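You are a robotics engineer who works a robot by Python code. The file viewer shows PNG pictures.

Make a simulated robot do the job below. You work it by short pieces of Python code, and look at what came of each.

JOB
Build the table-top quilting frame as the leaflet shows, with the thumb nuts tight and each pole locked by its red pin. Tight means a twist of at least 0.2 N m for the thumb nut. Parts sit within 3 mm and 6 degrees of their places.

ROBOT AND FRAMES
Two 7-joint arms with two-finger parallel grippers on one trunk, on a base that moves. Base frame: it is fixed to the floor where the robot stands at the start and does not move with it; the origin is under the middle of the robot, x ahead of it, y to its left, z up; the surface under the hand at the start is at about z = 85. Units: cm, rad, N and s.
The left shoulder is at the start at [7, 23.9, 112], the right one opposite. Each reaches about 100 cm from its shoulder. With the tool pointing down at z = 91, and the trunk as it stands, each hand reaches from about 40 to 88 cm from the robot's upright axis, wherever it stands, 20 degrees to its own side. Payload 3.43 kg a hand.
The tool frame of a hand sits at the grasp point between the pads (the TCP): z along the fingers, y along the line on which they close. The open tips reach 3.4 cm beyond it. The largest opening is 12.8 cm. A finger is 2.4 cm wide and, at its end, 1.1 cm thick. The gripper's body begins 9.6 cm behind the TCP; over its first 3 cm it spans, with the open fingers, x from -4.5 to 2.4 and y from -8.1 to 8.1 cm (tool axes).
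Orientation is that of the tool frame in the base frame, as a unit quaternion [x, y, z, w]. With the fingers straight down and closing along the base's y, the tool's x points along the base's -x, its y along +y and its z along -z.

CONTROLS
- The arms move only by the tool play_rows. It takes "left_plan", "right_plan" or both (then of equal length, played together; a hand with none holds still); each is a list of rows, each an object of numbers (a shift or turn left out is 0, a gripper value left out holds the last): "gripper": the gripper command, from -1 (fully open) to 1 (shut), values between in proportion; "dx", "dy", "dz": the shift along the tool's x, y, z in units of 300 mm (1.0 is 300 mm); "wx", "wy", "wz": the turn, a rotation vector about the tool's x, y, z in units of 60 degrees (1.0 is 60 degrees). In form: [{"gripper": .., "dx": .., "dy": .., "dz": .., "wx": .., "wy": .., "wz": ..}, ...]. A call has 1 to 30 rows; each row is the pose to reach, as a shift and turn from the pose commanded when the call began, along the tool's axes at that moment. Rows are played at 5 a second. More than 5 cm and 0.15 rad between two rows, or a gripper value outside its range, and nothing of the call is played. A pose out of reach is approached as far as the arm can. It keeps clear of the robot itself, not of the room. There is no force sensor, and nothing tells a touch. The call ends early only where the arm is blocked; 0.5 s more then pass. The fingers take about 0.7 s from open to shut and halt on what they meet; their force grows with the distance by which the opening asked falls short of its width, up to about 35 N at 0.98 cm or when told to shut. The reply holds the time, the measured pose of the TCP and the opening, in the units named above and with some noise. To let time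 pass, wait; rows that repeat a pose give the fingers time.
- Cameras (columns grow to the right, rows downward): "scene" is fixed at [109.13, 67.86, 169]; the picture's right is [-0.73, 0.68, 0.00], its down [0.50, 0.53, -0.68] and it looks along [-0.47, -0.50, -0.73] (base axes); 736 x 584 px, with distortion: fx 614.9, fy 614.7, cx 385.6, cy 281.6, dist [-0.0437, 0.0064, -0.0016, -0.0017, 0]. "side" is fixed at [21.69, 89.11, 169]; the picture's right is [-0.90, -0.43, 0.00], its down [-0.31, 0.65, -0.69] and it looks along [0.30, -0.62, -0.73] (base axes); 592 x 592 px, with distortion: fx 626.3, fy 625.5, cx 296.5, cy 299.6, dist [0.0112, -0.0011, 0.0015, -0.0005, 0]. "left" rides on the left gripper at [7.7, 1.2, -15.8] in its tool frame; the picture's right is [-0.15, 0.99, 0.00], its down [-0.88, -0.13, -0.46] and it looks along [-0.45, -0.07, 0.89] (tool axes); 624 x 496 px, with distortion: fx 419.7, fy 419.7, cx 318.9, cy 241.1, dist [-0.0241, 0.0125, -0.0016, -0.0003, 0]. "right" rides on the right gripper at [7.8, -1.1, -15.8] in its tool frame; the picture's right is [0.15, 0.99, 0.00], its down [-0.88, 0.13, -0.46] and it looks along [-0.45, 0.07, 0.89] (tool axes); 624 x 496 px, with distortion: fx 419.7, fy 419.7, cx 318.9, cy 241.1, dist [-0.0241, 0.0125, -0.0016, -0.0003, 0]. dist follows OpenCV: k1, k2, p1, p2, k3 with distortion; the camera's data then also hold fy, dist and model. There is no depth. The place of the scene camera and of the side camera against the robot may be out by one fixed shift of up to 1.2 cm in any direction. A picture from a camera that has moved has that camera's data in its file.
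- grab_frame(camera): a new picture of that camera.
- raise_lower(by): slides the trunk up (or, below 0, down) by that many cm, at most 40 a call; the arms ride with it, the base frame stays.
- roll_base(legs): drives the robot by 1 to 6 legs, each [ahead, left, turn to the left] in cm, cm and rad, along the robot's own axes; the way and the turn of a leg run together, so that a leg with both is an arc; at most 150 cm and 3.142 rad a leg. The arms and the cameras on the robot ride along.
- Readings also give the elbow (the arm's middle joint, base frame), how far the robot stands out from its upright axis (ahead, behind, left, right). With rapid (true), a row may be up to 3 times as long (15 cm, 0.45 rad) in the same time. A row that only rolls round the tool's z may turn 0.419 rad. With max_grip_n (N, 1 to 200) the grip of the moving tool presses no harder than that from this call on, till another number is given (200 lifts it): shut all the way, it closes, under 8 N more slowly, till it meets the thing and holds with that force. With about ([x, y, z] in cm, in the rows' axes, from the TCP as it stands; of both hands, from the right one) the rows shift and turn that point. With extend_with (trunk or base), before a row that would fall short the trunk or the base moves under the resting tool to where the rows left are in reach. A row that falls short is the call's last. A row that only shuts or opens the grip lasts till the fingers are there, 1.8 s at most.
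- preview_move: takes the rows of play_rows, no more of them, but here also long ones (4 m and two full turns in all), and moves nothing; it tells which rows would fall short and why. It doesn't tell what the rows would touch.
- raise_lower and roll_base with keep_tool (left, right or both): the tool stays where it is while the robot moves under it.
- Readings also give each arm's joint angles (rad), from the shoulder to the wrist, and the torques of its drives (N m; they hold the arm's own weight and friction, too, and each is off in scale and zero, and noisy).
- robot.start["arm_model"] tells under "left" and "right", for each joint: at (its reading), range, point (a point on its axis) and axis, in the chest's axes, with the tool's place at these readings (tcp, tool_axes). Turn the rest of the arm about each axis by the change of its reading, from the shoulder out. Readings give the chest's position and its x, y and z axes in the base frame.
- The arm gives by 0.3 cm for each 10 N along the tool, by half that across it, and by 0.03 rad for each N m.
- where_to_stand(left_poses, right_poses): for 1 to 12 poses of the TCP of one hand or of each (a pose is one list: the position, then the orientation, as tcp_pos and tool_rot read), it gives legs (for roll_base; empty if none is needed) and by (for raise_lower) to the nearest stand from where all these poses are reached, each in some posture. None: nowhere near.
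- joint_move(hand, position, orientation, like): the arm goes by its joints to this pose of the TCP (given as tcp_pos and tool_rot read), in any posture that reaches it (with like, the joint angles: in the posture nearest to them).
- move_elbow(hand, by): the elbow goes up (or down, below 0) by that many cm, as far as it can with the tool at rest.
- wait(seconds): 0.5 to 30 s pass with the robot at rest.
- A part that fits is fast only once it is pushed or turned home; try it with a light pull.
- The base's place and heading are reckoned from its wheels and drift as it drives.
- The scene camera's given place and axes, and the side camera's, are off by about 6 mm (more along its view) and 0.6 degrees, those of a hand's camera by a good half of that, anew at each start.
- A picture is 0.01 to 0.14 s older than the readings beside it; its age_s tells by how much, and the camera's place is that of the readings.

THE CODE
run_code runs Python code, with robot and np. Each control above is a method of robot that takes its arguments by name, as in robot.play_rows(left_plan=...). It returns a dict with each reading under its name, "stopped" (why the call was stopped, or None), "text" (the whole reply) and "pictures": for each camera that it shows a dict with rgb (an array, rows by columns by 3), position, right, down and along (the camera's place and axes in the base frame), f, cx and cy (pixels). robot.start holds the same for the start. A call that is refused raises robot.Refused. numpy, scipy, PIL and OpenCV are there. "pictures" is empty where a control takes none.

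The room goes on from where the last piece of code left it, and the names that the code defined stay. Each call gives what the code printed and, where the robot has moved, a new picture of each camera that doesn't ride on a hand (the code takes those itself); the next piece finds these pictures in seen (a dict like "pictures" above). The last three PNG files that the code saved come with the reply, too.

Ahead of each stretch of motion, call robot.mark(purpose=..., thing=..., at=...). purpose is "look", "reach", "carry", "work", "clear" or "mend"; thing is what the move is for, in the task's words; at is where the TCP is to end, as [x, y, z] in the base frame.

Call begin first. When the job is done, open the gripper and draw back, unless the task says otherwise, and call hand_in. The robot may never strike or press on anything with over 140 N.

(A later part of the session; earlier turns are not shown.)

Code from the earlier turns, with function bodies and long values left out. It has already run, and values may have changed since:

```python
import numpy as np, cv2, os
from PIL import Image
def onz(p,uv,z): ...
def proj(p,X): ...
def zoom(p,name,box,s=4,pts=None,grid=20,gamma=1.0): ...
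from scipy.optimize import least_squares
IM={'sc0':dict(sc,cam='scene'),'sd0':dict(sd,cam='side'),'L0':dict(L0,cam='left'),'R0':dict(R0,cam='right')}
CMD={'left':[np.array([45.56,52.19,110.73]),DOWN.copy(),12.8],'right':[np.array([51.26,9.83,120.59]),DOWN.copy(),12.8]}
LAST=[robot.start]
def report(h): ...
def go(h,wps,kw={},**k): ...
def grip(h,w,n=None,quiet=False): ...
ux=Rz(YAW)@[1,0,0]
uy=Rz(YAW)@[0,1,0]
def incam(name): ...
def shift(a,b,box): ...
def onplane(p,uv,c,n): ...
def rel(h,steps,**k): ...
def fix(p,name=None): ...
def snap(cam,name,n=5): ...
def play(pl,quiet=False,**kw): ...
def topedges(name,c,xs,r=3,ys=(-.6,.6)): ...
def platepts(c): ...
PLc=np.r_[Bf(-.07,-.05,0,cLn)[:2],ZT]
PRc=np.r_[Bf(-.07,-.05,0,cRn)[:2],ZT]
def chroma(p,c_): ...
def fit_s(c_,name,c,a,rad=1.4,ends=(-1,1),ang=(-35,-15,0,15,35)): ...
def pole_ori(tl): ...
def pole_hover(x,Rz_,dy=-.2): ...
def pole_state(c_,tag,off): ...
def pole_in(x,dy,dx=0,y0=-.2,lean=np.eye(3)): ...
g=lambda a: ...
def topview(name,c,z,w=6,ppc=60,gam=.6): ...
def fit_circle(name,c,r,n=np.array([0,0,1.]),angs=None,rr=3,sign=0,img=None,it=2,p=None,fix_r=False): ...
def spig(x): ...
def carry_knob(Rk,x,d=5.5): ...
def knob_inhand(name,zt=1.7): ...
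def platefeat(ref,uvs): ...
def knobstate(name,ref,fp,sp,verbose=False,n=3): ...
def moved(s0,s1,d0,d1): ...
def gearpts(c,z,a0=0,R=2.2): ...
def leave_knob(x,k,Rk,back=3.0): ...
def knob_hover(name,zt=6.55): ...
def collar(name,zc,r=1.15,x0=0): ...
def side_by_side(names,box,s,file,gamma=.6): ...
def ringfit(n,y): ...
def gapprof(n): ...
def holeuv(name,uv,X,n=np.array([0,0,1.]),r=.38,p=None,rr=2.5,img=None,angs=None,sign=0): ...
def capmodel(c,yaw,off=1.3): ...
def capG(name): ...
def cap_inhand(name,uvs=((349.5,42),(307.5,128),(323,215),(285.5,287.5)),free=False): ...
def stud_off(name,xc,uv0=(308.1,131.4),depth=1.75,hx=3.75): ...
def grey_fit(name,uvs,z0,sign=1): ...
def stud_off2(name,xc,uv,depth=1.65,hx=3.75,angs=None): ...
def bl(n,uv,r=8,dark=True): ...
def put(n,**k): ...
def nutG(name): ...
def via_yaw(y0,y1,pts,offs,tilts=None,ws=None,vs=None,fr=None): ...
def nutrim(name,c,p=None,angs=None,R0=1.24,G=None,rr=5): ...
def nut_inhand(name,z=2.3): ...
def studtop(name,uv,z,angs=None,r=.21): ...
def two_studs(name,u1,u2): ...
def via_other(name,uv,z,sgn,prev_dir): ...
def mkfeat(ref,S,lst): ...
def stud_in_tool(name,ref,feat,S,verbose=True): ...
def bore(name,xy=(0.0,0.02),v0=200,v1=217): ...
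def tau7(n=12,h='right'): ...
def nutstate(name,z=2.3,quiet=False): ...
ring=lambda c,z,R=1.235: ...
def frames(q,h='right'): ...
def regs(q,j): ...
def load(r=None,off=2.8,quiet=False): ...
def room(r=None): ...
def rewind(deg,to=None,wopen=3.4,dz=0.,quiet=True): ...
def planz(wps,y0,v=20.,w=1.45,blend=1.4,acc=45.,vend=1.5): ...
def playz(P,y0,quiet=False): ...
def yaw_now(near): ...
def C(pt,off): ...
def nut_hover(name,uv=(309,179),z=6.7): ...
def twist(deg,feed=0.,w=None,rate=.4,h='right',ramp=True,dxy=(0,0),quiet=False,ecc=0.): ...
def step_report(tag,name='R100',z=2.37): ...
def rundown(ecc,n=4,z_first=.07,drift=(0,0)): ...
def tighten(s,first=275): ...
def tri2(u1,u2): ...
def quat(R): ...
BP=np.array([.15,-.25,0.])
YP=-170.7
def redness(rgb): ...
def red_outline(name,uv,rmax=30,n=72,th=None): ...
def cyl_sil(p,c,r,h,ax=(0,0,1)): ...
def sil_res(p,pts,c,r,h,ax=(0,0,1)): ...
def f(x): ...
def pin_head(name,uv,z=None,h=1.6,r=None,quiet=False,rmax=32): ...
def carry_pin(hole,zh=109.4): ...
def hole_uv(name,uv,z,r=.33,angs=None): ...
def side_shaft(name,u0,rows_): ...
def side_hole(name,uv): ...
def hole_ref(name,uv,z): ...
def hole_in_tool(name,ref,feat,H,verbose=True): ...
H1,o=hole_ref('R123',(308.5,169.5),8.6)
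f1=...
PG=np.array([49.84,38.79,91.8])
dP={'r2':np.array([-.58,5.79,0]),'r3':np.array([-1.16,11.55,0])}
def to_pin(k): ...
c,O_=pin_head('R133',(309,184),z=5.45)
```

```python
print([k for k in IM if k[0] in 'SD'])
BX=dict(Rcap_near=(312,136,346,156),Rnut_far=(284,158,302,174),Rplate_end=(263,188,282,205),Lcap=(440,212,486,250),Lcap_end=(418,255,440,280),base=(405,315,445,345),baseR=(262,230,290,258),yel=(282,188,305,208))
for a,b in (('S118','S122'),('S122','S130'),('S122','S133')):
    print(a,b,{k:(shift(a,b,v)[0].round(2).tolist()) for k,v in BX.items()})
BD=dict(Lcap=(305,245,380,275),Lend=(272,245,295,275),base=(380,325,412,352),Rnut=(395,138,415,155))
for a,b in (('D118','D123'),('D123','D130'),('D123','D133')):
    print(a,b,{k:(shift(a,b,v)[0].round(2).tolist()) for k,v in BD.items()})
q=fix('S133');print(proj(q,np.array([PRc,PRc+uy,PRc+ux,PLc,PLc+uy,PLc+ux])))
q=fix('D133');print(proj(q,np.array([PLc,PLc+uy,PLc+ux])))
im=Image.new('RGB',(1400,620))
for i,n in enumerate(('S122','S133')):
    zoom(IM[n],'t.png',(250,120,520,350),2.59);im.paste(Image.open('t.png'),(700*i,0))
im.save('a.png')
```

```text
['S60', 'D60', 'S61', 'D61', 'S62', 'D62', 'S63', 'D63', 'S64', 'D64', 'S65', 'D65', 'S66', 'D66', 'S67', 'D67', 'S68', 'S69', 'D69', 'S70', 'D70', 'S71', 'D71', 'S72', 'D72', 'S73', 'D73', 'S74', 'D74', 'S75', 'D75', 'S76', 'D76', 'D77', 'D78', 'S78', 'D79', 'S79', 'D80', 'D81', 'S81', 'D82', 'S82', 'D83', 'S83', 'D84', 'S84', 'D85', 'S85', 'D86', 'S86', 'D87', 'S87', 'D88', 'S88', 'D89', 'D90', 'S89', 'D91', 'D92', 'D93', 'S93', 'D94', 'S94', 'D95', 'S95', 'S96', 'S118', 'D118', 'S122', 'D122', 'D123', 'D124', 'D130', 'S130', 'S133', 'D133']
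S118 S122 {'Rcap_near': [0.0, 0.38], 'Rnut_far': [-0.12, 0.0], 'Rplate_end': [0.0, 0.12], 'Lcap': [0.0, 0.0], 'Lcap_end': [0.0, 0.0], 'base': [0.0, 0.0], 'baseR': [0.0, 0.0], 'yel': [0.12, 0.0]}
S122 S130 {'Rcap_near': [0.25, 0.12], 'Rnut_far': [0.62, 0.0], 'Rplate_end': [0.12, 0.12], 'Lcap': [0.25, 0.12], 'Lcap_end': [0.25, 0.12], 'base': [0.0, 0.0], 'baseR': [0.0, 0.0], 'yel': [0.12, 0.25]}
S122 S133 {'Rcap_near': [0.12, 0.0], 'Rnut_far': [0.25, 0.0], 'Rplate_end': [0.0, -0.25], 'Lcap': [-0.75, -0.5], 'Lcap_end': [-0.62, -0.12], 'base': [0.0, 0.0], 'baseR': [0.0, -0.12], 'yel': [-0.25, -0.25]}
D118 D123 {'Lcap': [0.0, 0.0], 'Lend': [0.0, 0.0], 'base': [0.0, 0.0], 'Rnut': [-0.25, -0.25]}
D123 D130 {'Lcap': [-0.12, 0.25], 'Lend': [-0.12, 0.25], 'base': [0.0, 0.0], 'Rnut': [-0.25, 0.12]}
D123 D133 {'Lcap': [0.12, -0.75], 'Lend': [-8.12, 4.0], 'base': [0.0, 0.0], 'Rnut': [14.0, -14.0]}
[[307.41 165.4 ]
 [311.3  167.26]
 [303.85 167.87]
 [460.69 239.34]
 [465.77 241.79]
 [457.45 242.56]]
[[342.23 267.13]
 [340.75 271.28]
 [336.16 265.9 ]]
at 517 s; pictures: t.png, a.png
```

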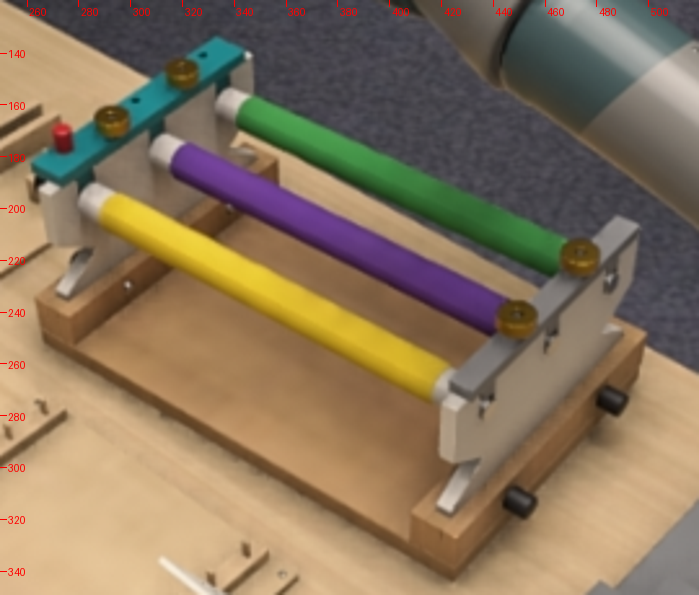

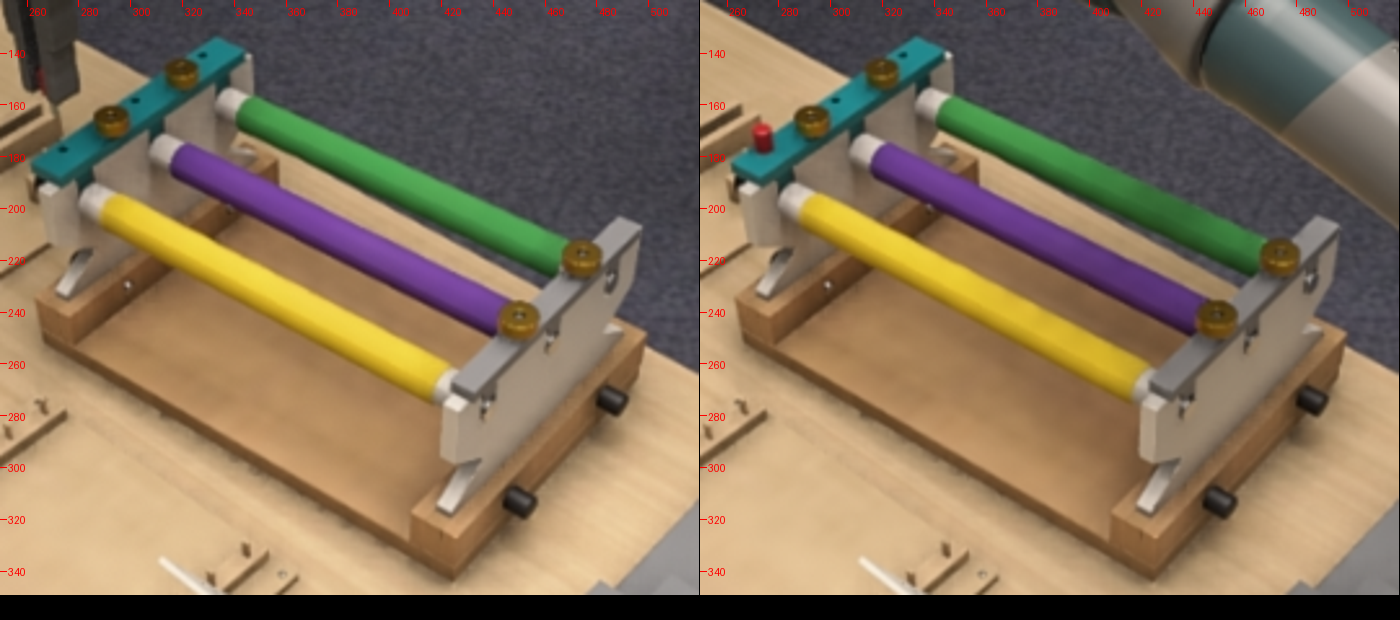

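```python
def take_pin(c,tag):
    p0,R0,_=CMD['right'];d=R0@np.array([c[0]+.01,c[1]-.03,0])
    go('right',[(p0+d-[0,0,1.6],None,2.6,8),(p0+d-[0,0,3.4],None,2.4,5)],blend=.5,kw=dict(quiet=True))
    snap('right',tag+'a',4);c2,_=pin_head(tag+'a',(310,205),z=2.05)
    if abs(c2[0])>.3 or abs(c2[1]-.03)>.2:print('off centre');return False
    grip('right',0,quiet=True);print('width',LAST[0]['right_width']);load()
    return 1.0<LAST[0]['right_width']<1.4
CH1=np.array([59.68,-12.69,104.55])  # command with the first pin seated
if take_pin(c,'R134'):
    carry_pin(CH1-7.5*ux+BP,zh=108.9);snap('right','R135',10);snap('side','D135',14)
    pin_head('R135',(310,205),z=2.05)
    zoom(IM['R135'],'a.png',(220,30,400,290),4,gamma=.8);zoom(IM['D135'],'b.png',(365,115,405,155),20,grid=5)
```

```text
R134a pin head [0.05 0.02 2.05] r 0.669 err 0.34
width 1.23
hand pushes with (frame axes) N [ 0.1 -0.1 -0.2] twist -0.03
23 lowest over frame 108.9
right t 524.4 cmd [ 52.28 -13.91 108.9 ] meas-cmd [ 0.39 -0.04 -0.16] rot err deg [-0.23 -0.02 -0.24] w 1.23 q [ 2.05  1.12 -1.63  1.81 -1.28  1.88  0.58] tau [17.79 -8.99  8.89 -2.96 -0.11 -0.18 -0.12] elbow [26.75, -33.02, 121.36] chest [0.26, 28.07, 111.66]
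R135 pin head [0.04 0.04 2.05] r 0.646 err 0.69
at 524 s; pictures: scene, side, a.png, b.png
```

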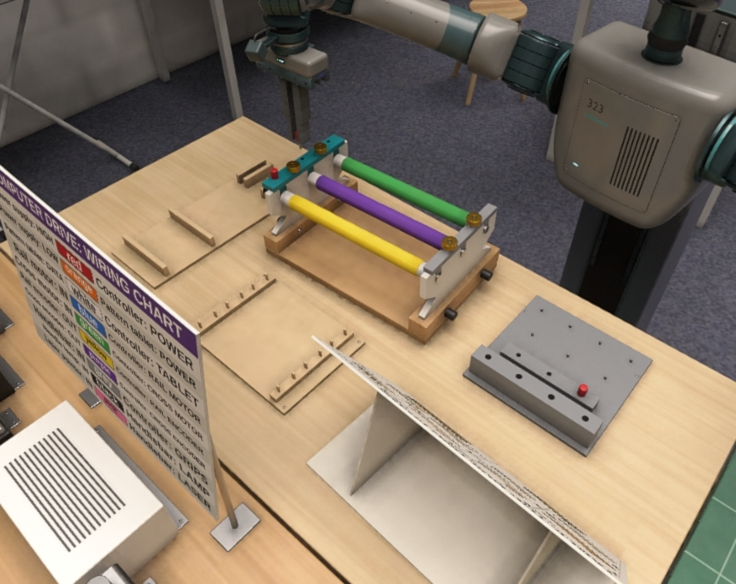

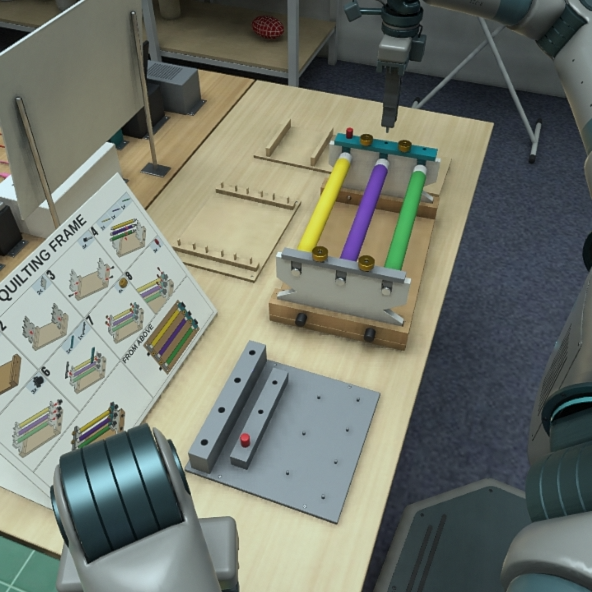

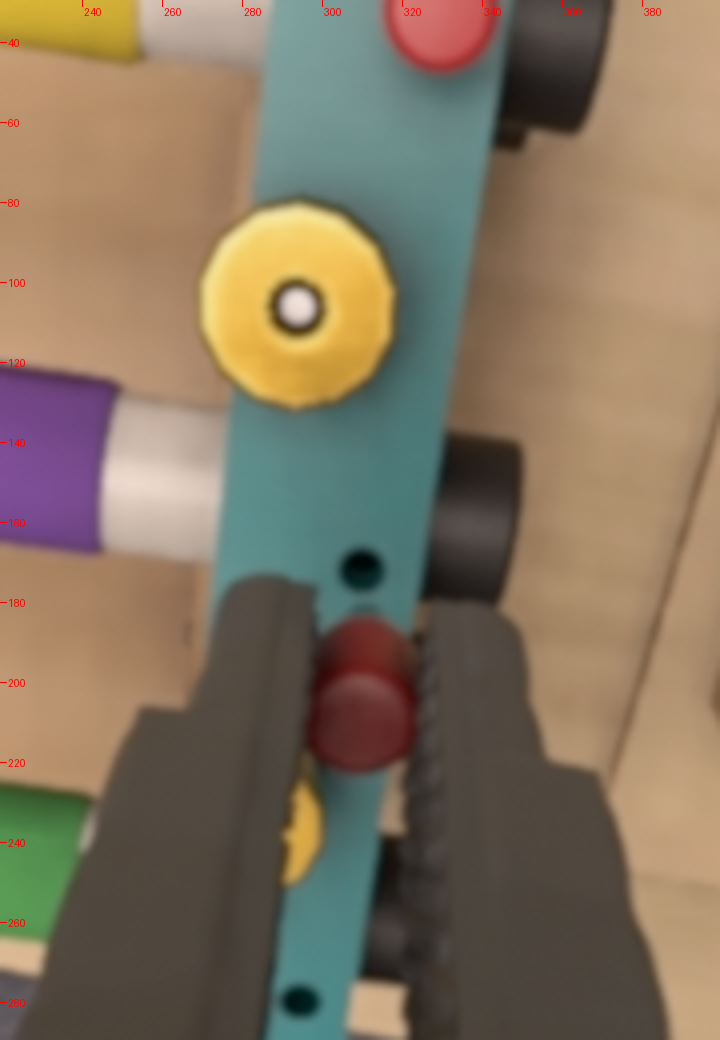

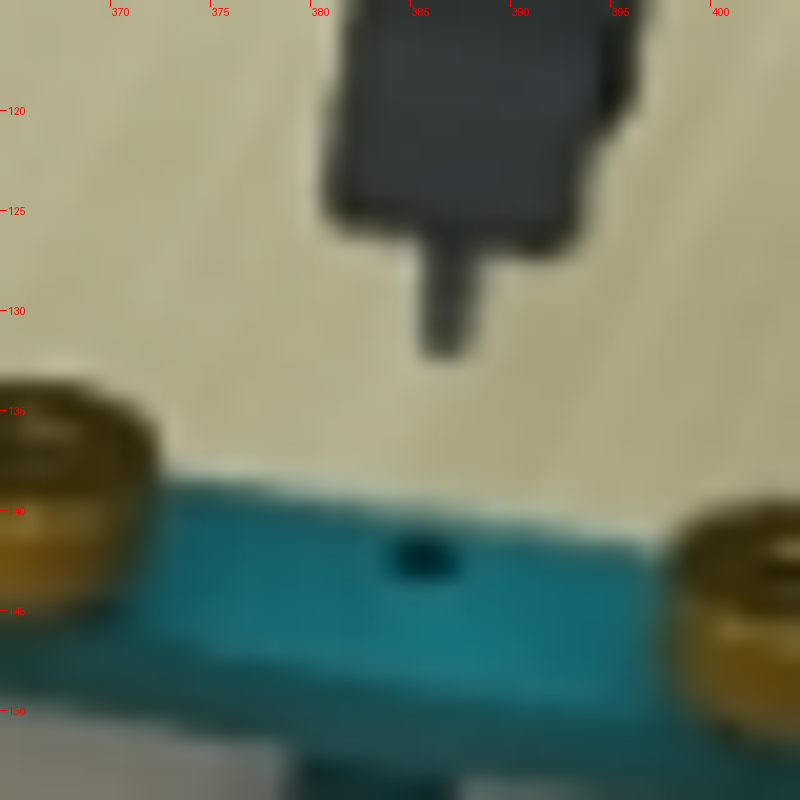

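```python
def two_holes(name,uvA,uvB):
    p=incam(name);U=np.array([hole_uv(name,uvA,8.1)[0],hole_uv(name,uvB,8.1)[0]]);Q=onplane(p,U,np.array([0,0,8.]),np.array([0,0,1.]));zc=p['position'][2]
    return zc+(8-zc)*7.5/np.linalg.norm(Q[0]-Q[1])
def side_dx(name,huv,u0,rows_,oy):
    q=fix(name);h=side_hole(name,huv);S=side_shaft(name,u0,rows_);Xh=onz(q,h[None],100.8)[0];out=[]
    for u,v,_,_ in S:
        s_=least_squares(lambda x:proj(q,(Xh-x[0]*ux-oy*uy+[0,0,x[1]])[None])[0]-[u,v],[0,2.]);out.append(s_.x)
    print('side: hole',h,'move x, height',np.round(out,3).tolist(),S[:,2].round(2));return np.mean(out,0)[0]
z=two_holes('R135',(309.8,171.5),(294.2,279.7));print(z)
print(shift('R123','R135',(300,196,320,224)),shift('R123','R135',(303,179,319,192)))
Pb=np.array([.02,.01,5.8])
H2,o=hole_ref('R135',(309.8,171.5),z)
side_dx('D135',(385.6,142.3),387,range(128,133),o[1])
zoom(IM['R135'],'b.png',(292,162,328,228),14,gamma=.7,grid=5)
```

```text
8.021958089643267
(array([ 0.  , -1.12]), 0.954) (array([ 0.  , -0.75]), 0.95)
R135 hole in tool [-0.08 -0.06  8.02] offset [-0.1   0.06 -2.22]
side: hole [385.52 142.35] move x, height [[-0.02, 3.151], [-0.003, 2.935], [-0.01, 2.715], [-0.001, 2.497], [0.009, 2.278]] [2.78 2.81 2.52 2.4  1.82]
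at 524 s; pictures: b.png
```

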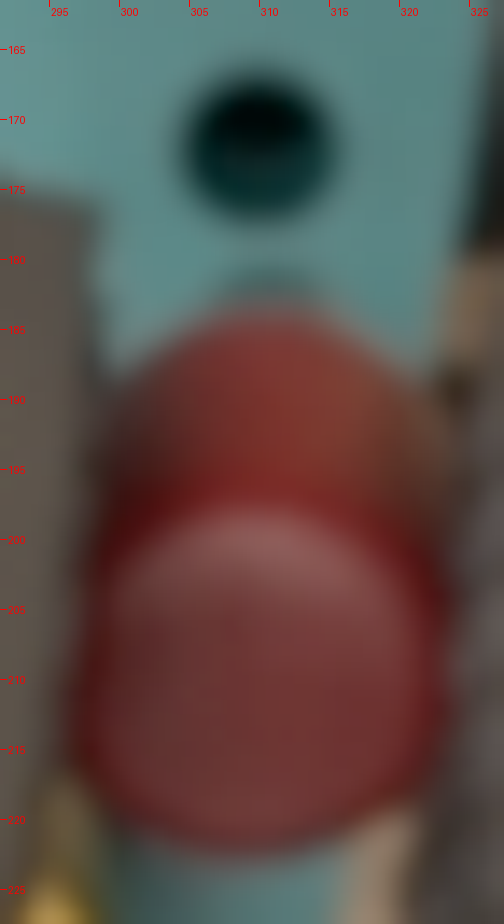

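```python
Pb=np.array([-.04,0.,5.85])
f2=mkfeat('R135',H2,[((294.2,279.7),0),((293.5,106),1.35),((249,125),-3.2),((349.5,140),-3.0),((329,45),1.7),((244,167),-3.2)])
rel('right',[(-.04,.03,-1.0,4),(-.04,.03,-1.85,3)],kw=dict(quiet=True))
snap('right','R136',8);snap('side','D136',10);o=hole_in_tool('R136','R135',f2,H2);load()
zoom(IM['R136'],'a.png',(280,160,340,230),12,gamma=.7,grid=10);zoom(IM['D136'],'b.png',(370,122,400,152),24,grid=5,pts=[(385.52,142.35)])
print(side_shaft('D136',386,range(136,140)))
```

```text
reloc R136 6 pts; corr [-0.09  0.07  0.03] [-0.01  0.01 -0.02] res [[0.2, -0.0], [-0.1, -0.1], [-0.0, 0.0], [0.1, 0.2], [-0.1, 0.0], [-0.0, -0.1]]
R136 hole in tool [-0.04 -0.02  6.21] offset tip->hole [ 0.    0.02 -0.36] tilt [ 0.04 -0.2 ]
hand pushes with (frame axes) N [-0.1  0.1  0.5] twist 0.02
[[386.57 136.     3.23   0.93]
 [386.35 137.     3.06   0.96]
 [386.24 138.     2.99   0.96]
 [386.09 139.     2.64   0.96]]
at 526 s; pictures: scene, side, a.png, b.png
```

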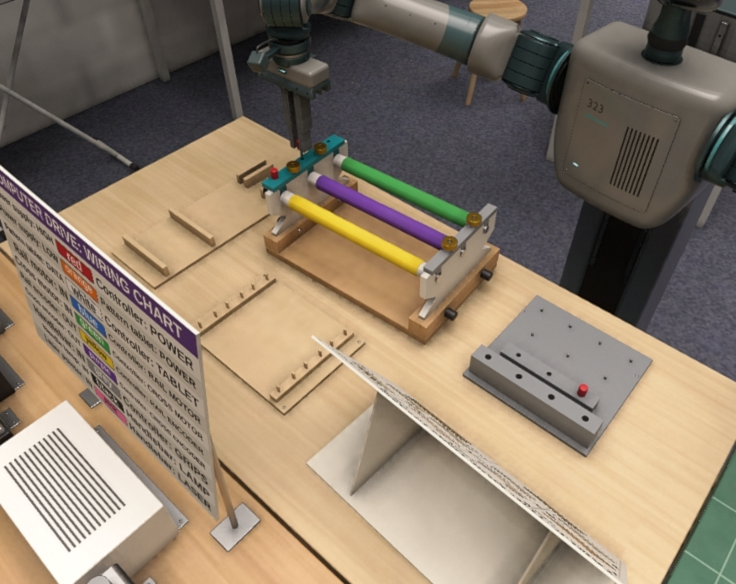

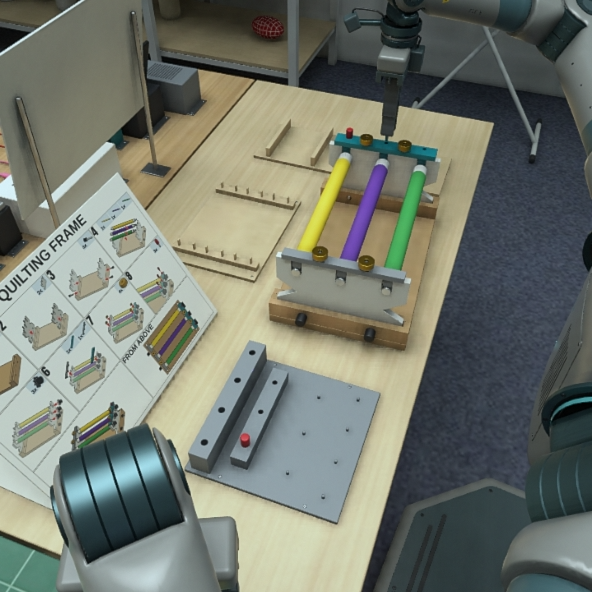

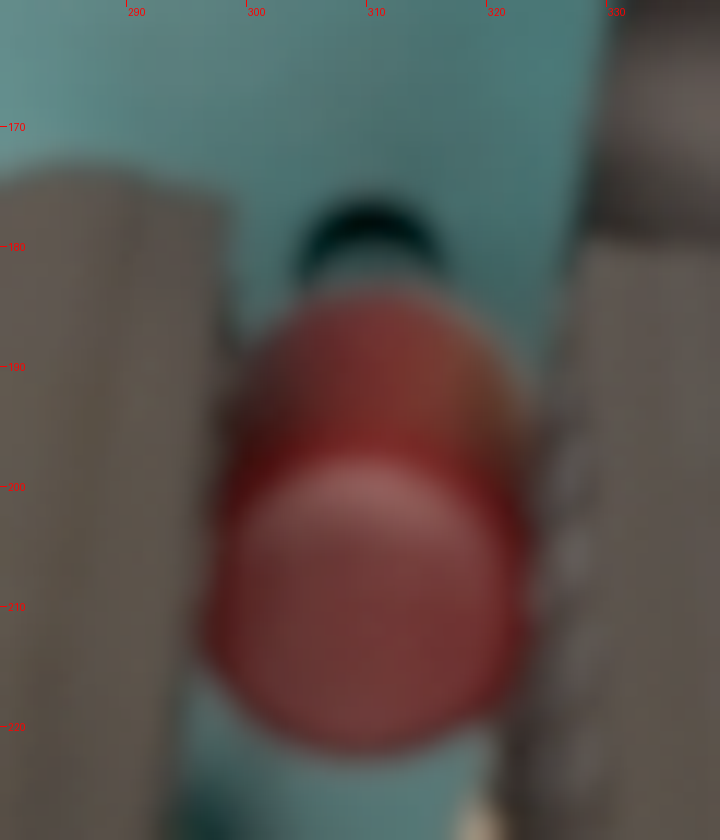

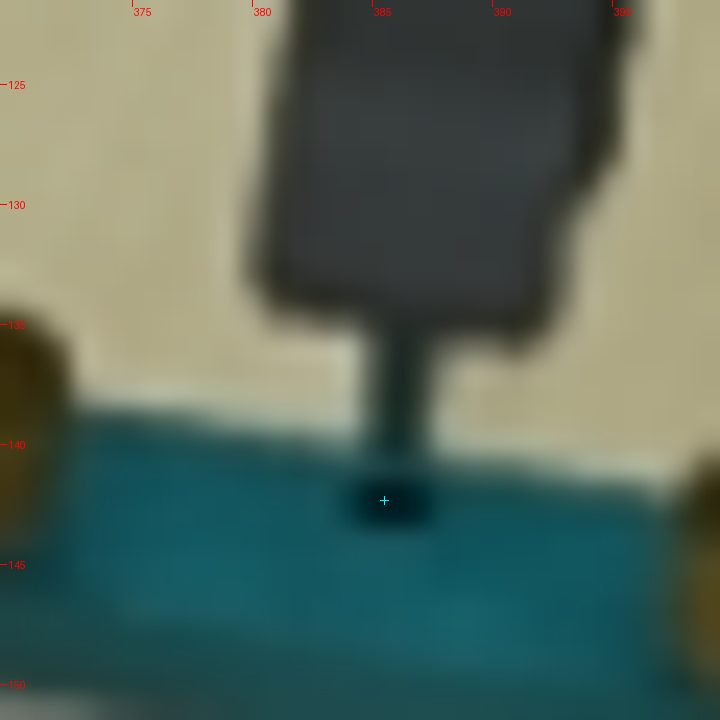

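```python
robot.mark(purpose='work',thing='red pin',at=[float(a) for a in CMD['right'][0]-[0,0,2.4]])
rel('right',[(.02,.015,-.2,1),(.02,.015,-.9,1.5)],kw=dict(quiet=True));f,_=load()
if f[2]>-3:
    rel('right',[(0,0,-1.55,2)],kw=dict(quiet=True));load()
snap('right','R137',6);o=hole_in_tool('R137','R135',f2,H2);report('right');print(shift('R136','R137',(300,196,320,224)))
zoom(IM['R137'],'a.png',(260,100,360,230),7,gamma=.7)
```

```text
hand pushes with (frame axes) N [-0.3 -0.1  0.9] twist 0.0
hand pushes with (frame axes) N [ 0.2  0.4 -1.4] twist -0.02
reloc R137 6 pts; corr [-0.11  0.12  0.12] [-0.03  0.05 -0.05] res [[0.3, -0.1], [-0.2, -0.1], [-0.1, 0.3], [0.1, 0.7], [-0.2, -0.1], [0.3, -0.2]]
R137 hole in tool [-0.02  0.06  3.86] offset tip->hole [ 0.02 -0.06  1.99] tilt [-0.03 -0.18]
right t 528.5 cmd [ 52.25 -13.87 104.6 ] meas-cmd [0.24 0.02 0.06] rot err deg [-0.23 -0.02 -0.24] w 1.23 q [ 1.99  1.15 -1.66  1.87 -1.32  1.8   0.59] tau [16.54 -8.7   8.72 -2.6  -0.02 -0.22 -0.05] elbow [25.84, -33.79, 120.01] chest [0.33, 28.18, 111.84]
(array([0.  , 0.25]), 0.97)
at 529 s; pictures: scene, side, a.png
```

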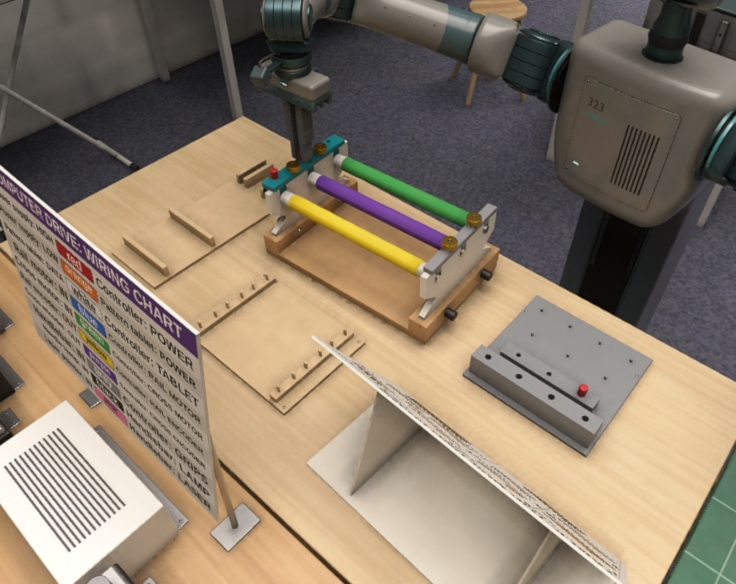

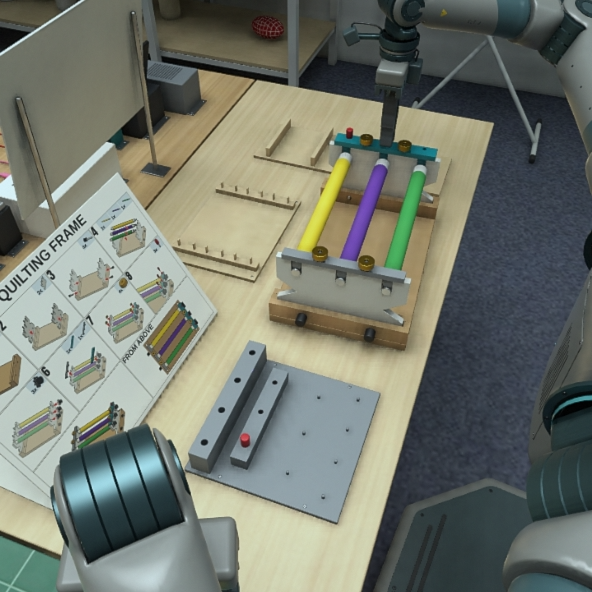

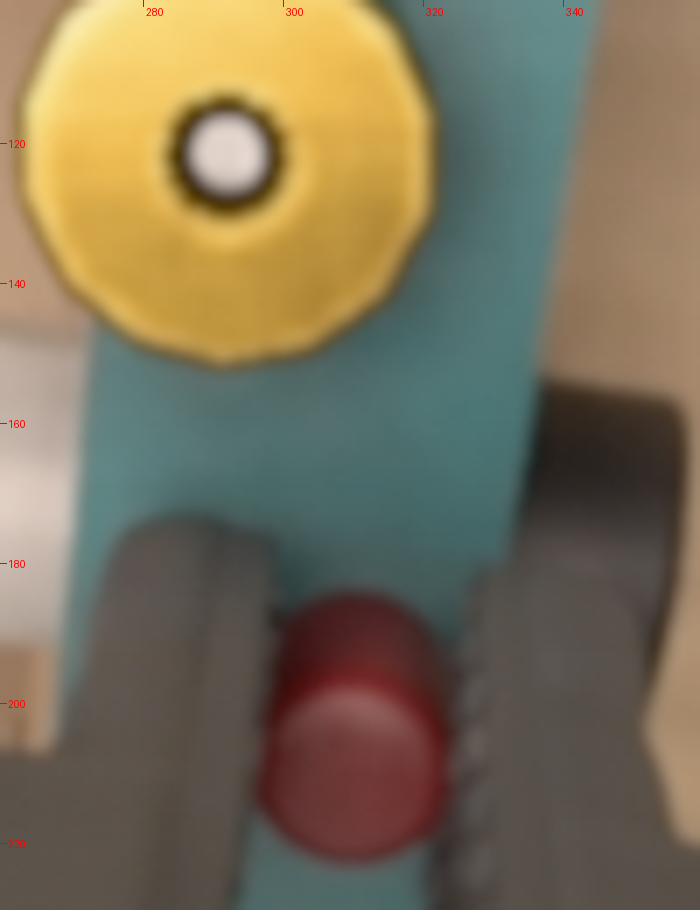

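```python
CH2=CMD['right'][0].copy()
def ease_open(ws=(.7,1.2,1.7,2.6)):
    p,R,_=CMD['right'];play({'right':[(p,R,w) for w in ws]},quiet=True)
robot.mark(purpose='clear',thing='red pin',at=[float(a) for a in CH2+[0,0,4.5]])
t0=LAST[0]['time_s'];ease_open();print(LAST[0]['time_s']-t0,LAST[0]['right_width'])
snap('right','R138',4);hole_in_tool('R138','R135',f2,H2);c_,_=pin_head('R138',(310,205),z=2.05)
zoom(IM['R138'],'c.png',(260,100,360,230),7,gamma=.7)
if abs(c_[1])<.45:
    to_pin('r3');snap('right','R139',5);snap('scene','S139',8);snap('side','D139',8)
    c,O_=pin_head('R139',(309,184),z=5.45)
    print({k:(shift('S122','S139',v)[0].round(2).tolist()) for k,v in BX.items()})
    zoom(IM['R139'],'a.png',(180,100,460,260),3.5,pts=O_[::4]);zoom(IM['S139'],'b.png',(250,135,350,215),10,gamma=.7)
```

```text
1.2000000000000455 2.59
reloc R138 6 pts; corr [-0.18  0.14  0.07] [-0.03 -0.01  0.04] res [[-0.4, -0.1], [-0.0, -0.1], [-0.1, 0.3], [0.3, 0.8], [-0.1, -0.1], [0.3, -0.4]]
R138 hole in tool [-0.07  0.07  3.77] offset tip->hole [-0.03 -0.07  2.08] tilt [-0.07 -0.16]
R138 pin head [-0.01  0.02  2.05] r 0.651 err 0.45
right t 535.5 cmd [48.73 50.34 95.2 ] meas-cmd [0.22 0.05 0.04] rot err deg [-0.12  0.1  -0.24] w 2.76 q [ 1.88 -0.21 -1.73  1.43 -1.24  1.4   1.44] tau [24.92  6.4   8.76 -3.53 -0.14 -0.21  0.01] elbow [46.29, 16.86, 123.88] chest [0.31, 28.32, 111.74]
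R139 pin head [-0.05  0.11  5.45] r 0.677 err 0.32
{'Rcap_near': [0.0, 0.0], 'Rnut_far': [0.0, 0.0], 'Rplate_end': [0.0, -0.25], 'Lcap': [-0.75, -0.5], 'Lcap_end': [-0.75, -0.25], 'base': [0.0, 0.0], 'baseR': [0.0, -0.12], 'yel': [-0.25, -0.25]}
at 535 s; pictures: scene, side, c.png, a.png, b.png
```

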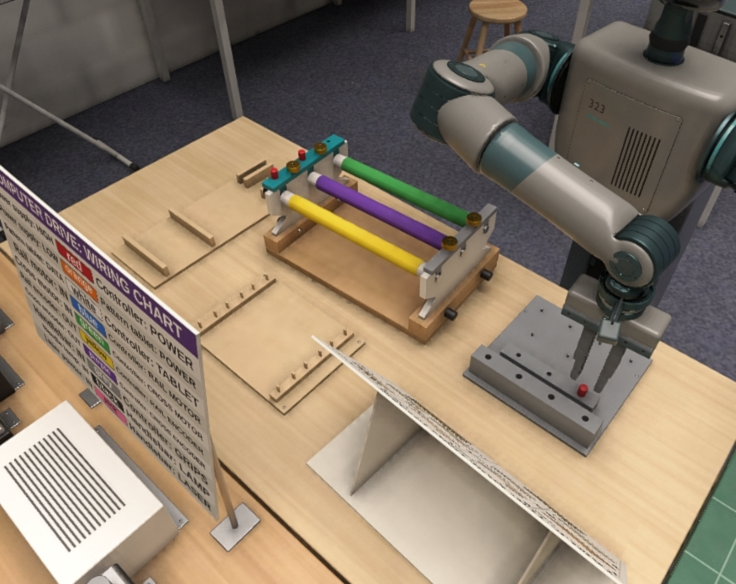

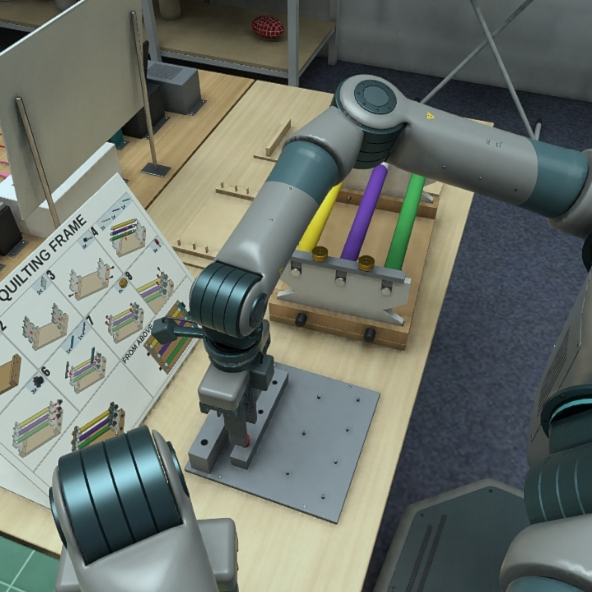

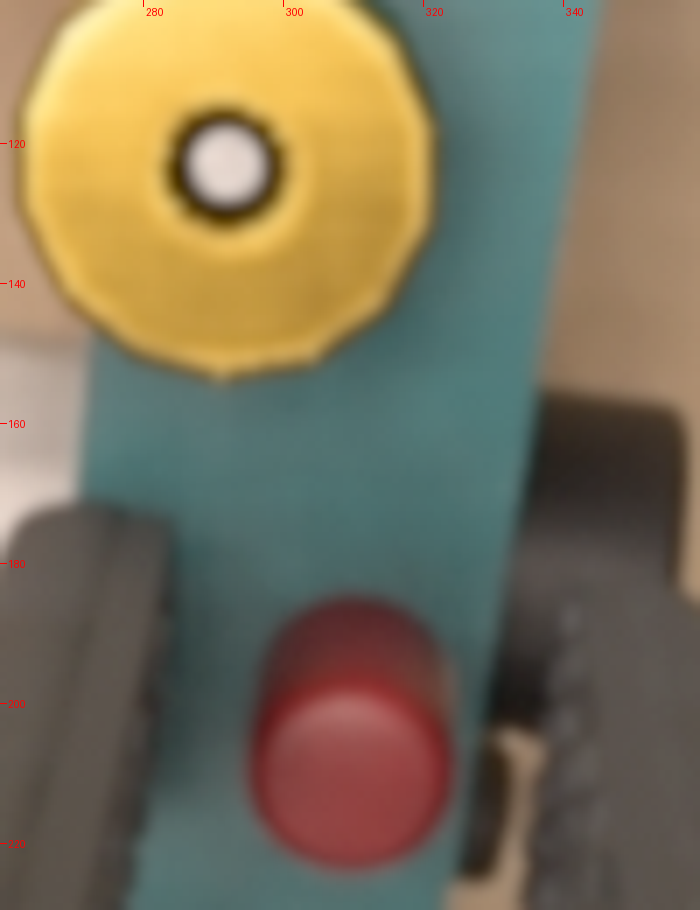

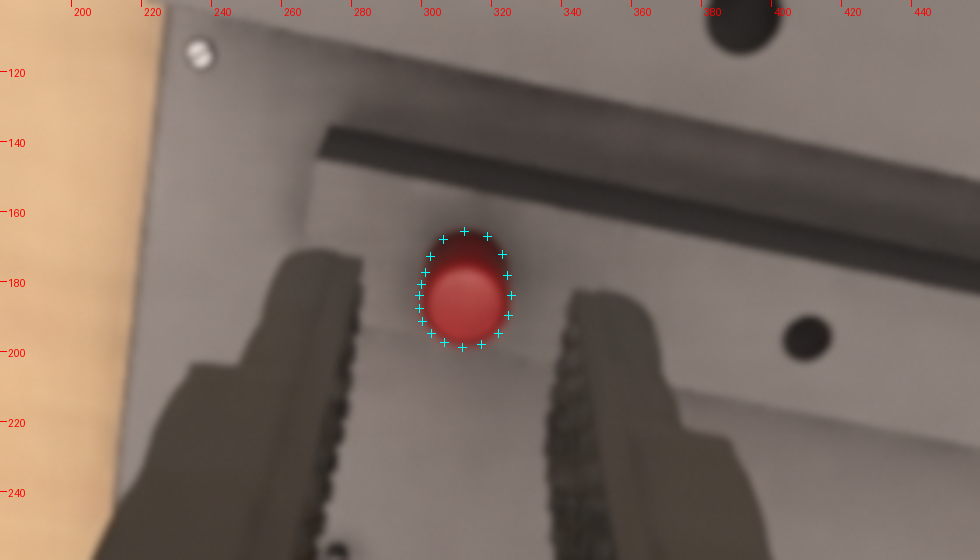

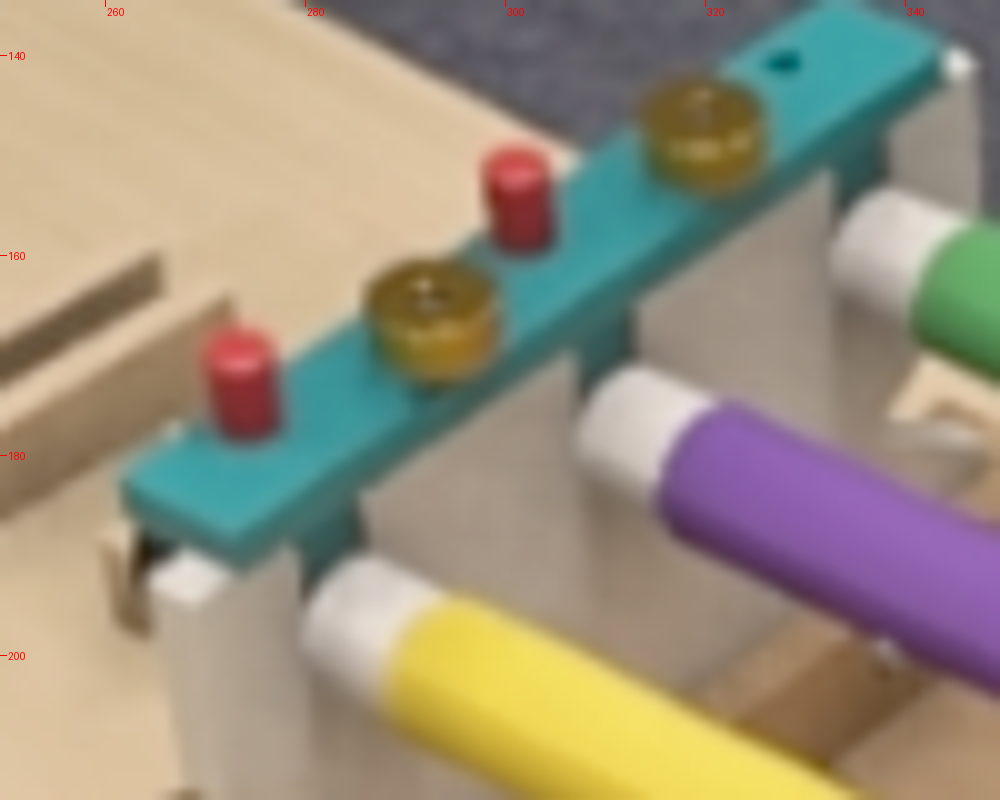

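```python
if take_pin(c,'R140'):
    carry_pin(CH2-7.5*ux+BP,zh=108.9);snap('right','R141',10);snap('side','D141',14)
    pin_head('R141',(310,205),z=2.05)
    zoom(IM['R141'],'a.png',(220,10,400,290),4,gamma=.8);zoom(IM['D141'],'b.png',(403,121,443,161),20,grid=5)
```

```text
R140a pin head [-0.02  0.01  2.05] r 0.663 err 0.36
width 1.27
hand pushes with (frame axes) N [-0.  -0.1 -0.5] twist 0.01
25 lowest over frame 108.9
right t 543.3 cmd [ 44.85 -15.09 108.9 ] meas-cmd [0.19 0.06 0.03] rot err deg [-0.01  0.11 -0.24] w 1.27 q [ 2.09  1.27 -1.58  2.01 -1.21  1.94  0.66] tau [ 14.5  -10.79   8.43  -3.31  -0.01  -0.15  -0.04] elbow [21.54, -35.59, 119.24] chest [0.27, 28.0, 111.5]
R141 pin head [0.02 0.05 2.05] r 0.639 err 0.43
at 543 s; pictures: scene, side, a.png, b.png
```

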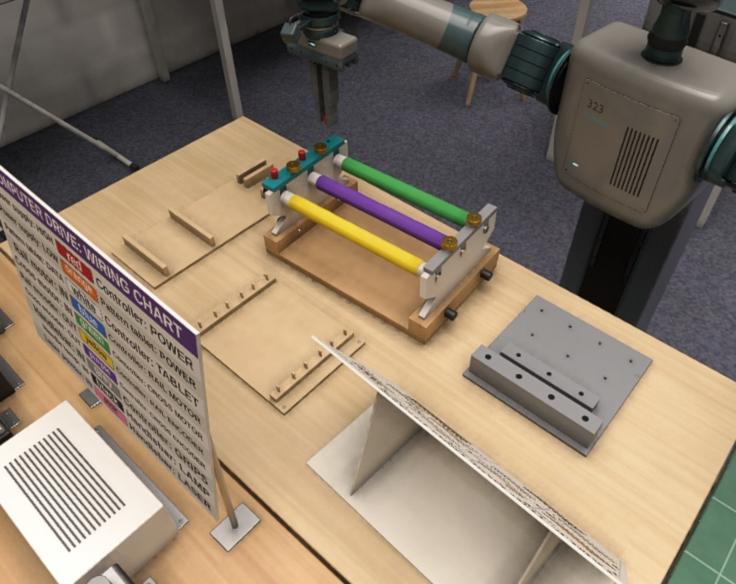

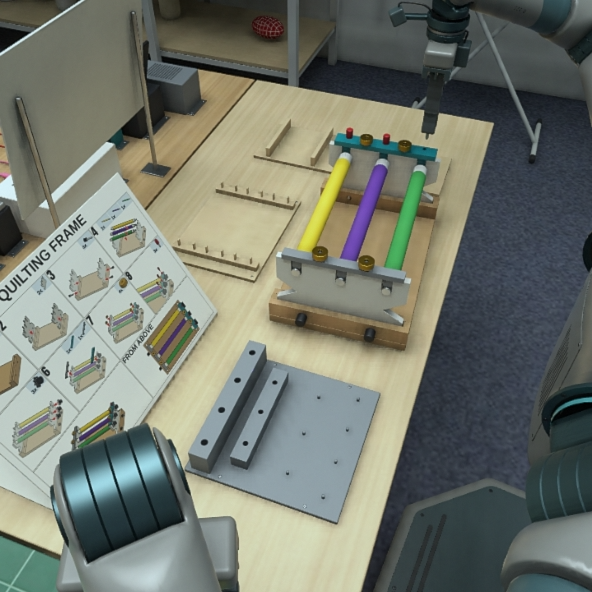

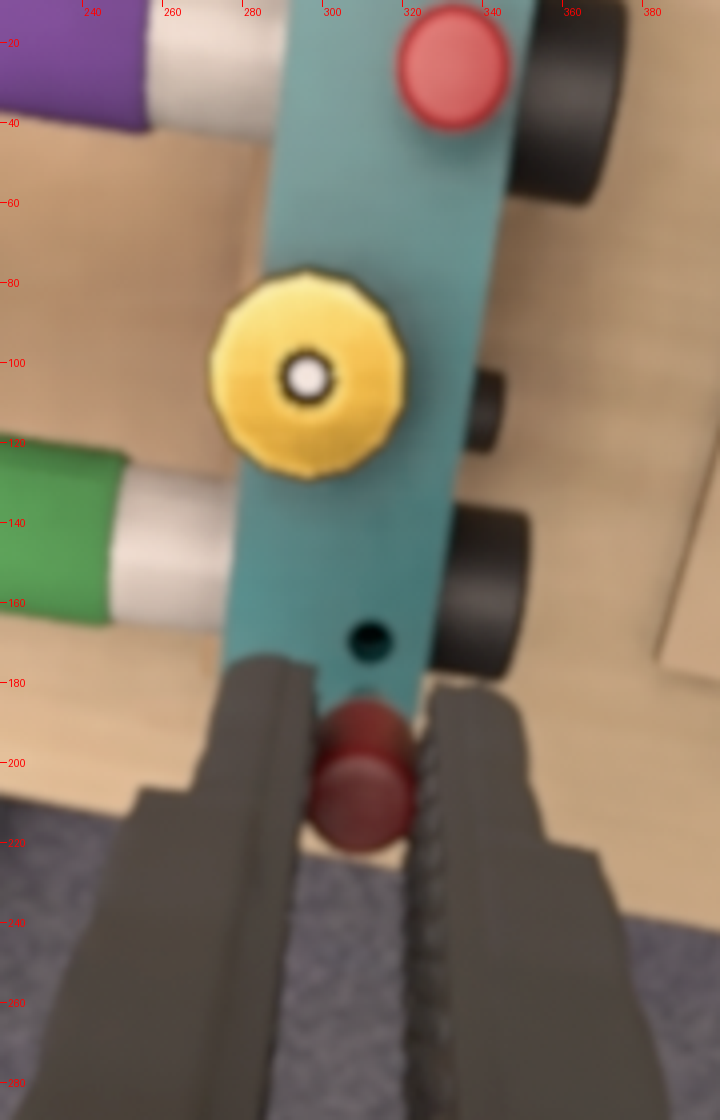

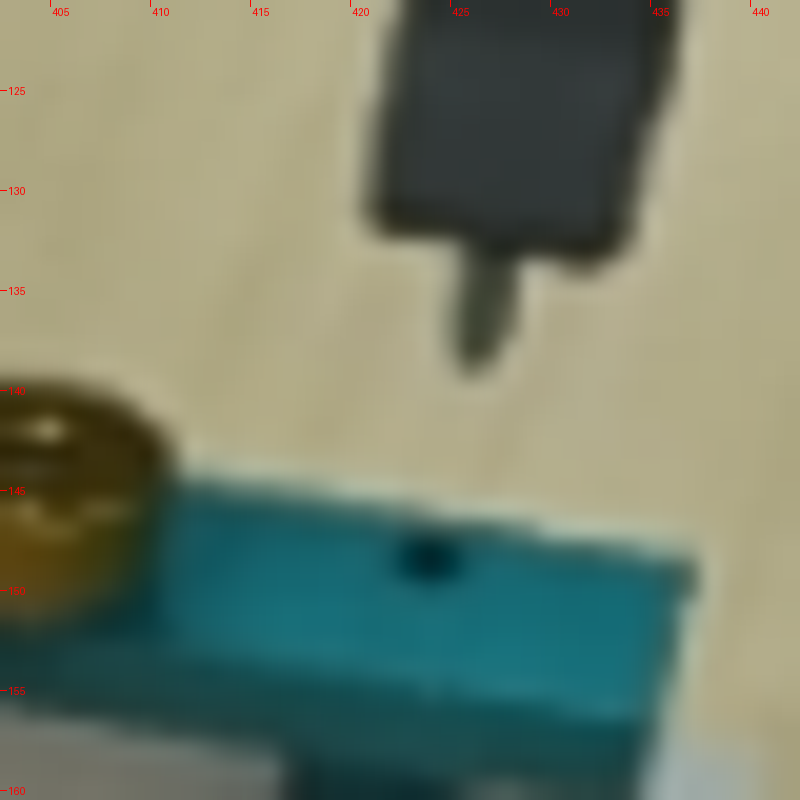

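```python
print(shift('R135','R141',(300,196,320,224)),shift('R123','R141',(300,196,320,224)))
# depth from the stud-to-hole distance, compared with the same view over the middle hole
def stud_hole(name,us,uh,z):
    p=incam(name);a=studtop(name,us,z-1.35)[0];b=hole_uv(name,uh,z)[0]
    A=onplane(p,a[None],np.array([0,0,z-1.35]),np.array([0,0,1.]))[0];B=onplane(p,b[None],np.array([0,0,z]),np.array([0,0,1.]))[0];return A-B,B
print(stud_hole('R135',(293.5,106),(309.8,171.5),8.02))
for z in (8.0,8.15,8.3):print(z,stud_hole('R141',(296,103.5),(312,169.5),z))
Pb=np.array([-.04,0.,5.82])
H3,o=hole_ref('R141',(312,169.5),8.12)
side_dx('D141',(424,148.3),426.5,range(134,140),o[1])
zoom(IM['R141'],'b.png',(292,162,328,228),14,gamma=.7,grid=5)
```

```text
(array([ 1.12, -0.75]), 0.722) (array([ 0.75, -2.  ]), 0.717)
(array([ 3.79, -1.35, -1.35]), array([-0.08, -0.06,  8.02]))
8.0 (array([ 3.78, -1.34, -1.35]), array([0.07, 0.04, 8.  ]))
8.15 (array([ 3.8 , -1.35, -1.35]), array([0.02, 0.05, 8.15]))
8.3 (array([ 3.82, -1.36, -1.35]), array([-0.02,  0.05,  8.3 ]))
R141 hole in tool [0.03 0.04 8.12] offset [ 0.07 -0.05 -2.3 ]
side: hole [423.85 148.35] move x, height [[0.122, 3.226], [0.117, 3.008], [0.126, 2.791], [0.142, 2.576], [0.127, 2.354], [0.139, 2.136]] [2.38 2.76 2.79 2.67 2.11 1.03]
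at 543 s; pictures: b.png
```

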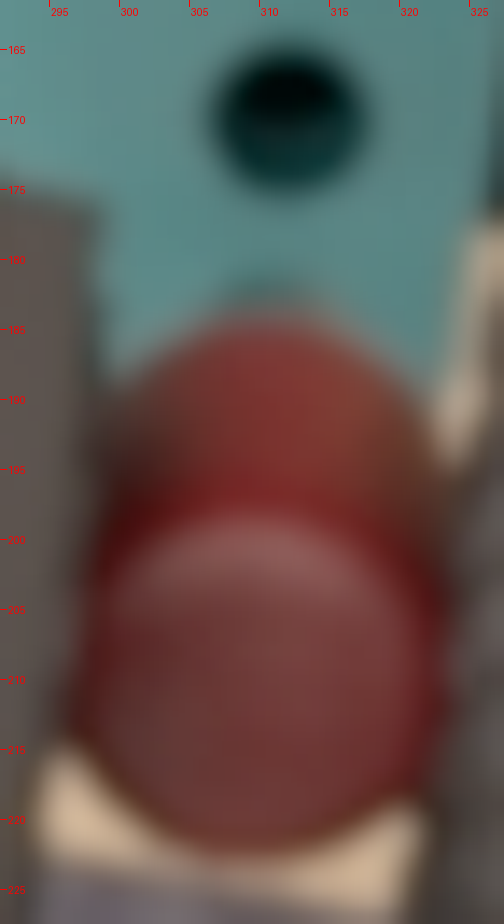

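```python
Pb=np.array([-.05,-.015,5.85])
H3,o=hole_ref('R141',(312,169.5),8.05)
f3=mkfeat('R141',H3,[((296,103.5),1.35),((333,26),1.75),((251.5,123.5),-3.2),((351.5,138),-3.0),((246,165),-3.2),((256.5,42),-3.2),((346,58),0)])
rel('right',[(o[0],o[1],-1.0,4),(o[0],o[1],-1.85,3)],kw=dict(quiet=True))
snap('right','R142',8);snap('side','D142',10);o=hole_in_tool('R142','R141',f3,H3);load()
zoom(IM['R142'],'a.png',(280,160,340,230),12,gamma=.7,grid=10);zoom(IM['D142'],'b.png',(409,128,439,158),24,grid=5,pts=[(423.85,148.35)])
print(side_shaft('D142',424.6,range(142,146)))
```

```text
R141 hole in tool [0.05 0.04 8.05] offset [ 0.1  -0.06 -2.2 ]
reloc R142 7 pts; corr [0.06 0.1  0.02] [-0.02  0.    0.03] res [[0.0, -0.3], [-0.2, 0.0], [-0.1, -0.1], [-0.1, 0.1], [0.1, 0.3], [0.2, -0.3], [0.1, 0.3]]
R142 hole in tool [-0.02  0.05  6.19] offset tip->hole [ 0.03 -0.07 -0.34] tilt [0.05 0.08]
hand pushes with (frame axes) N [0.3 0.  0.1] twist -0.07
[[425.53 142.     3.4    0.95]
 [425.07 143.     3.02   0.97]
 [424.92 144.     3.03   0.97]
 [424.61 145.     2.9    0.95]]
at 544 s; pictures: scene, side, a.png, b.png
```

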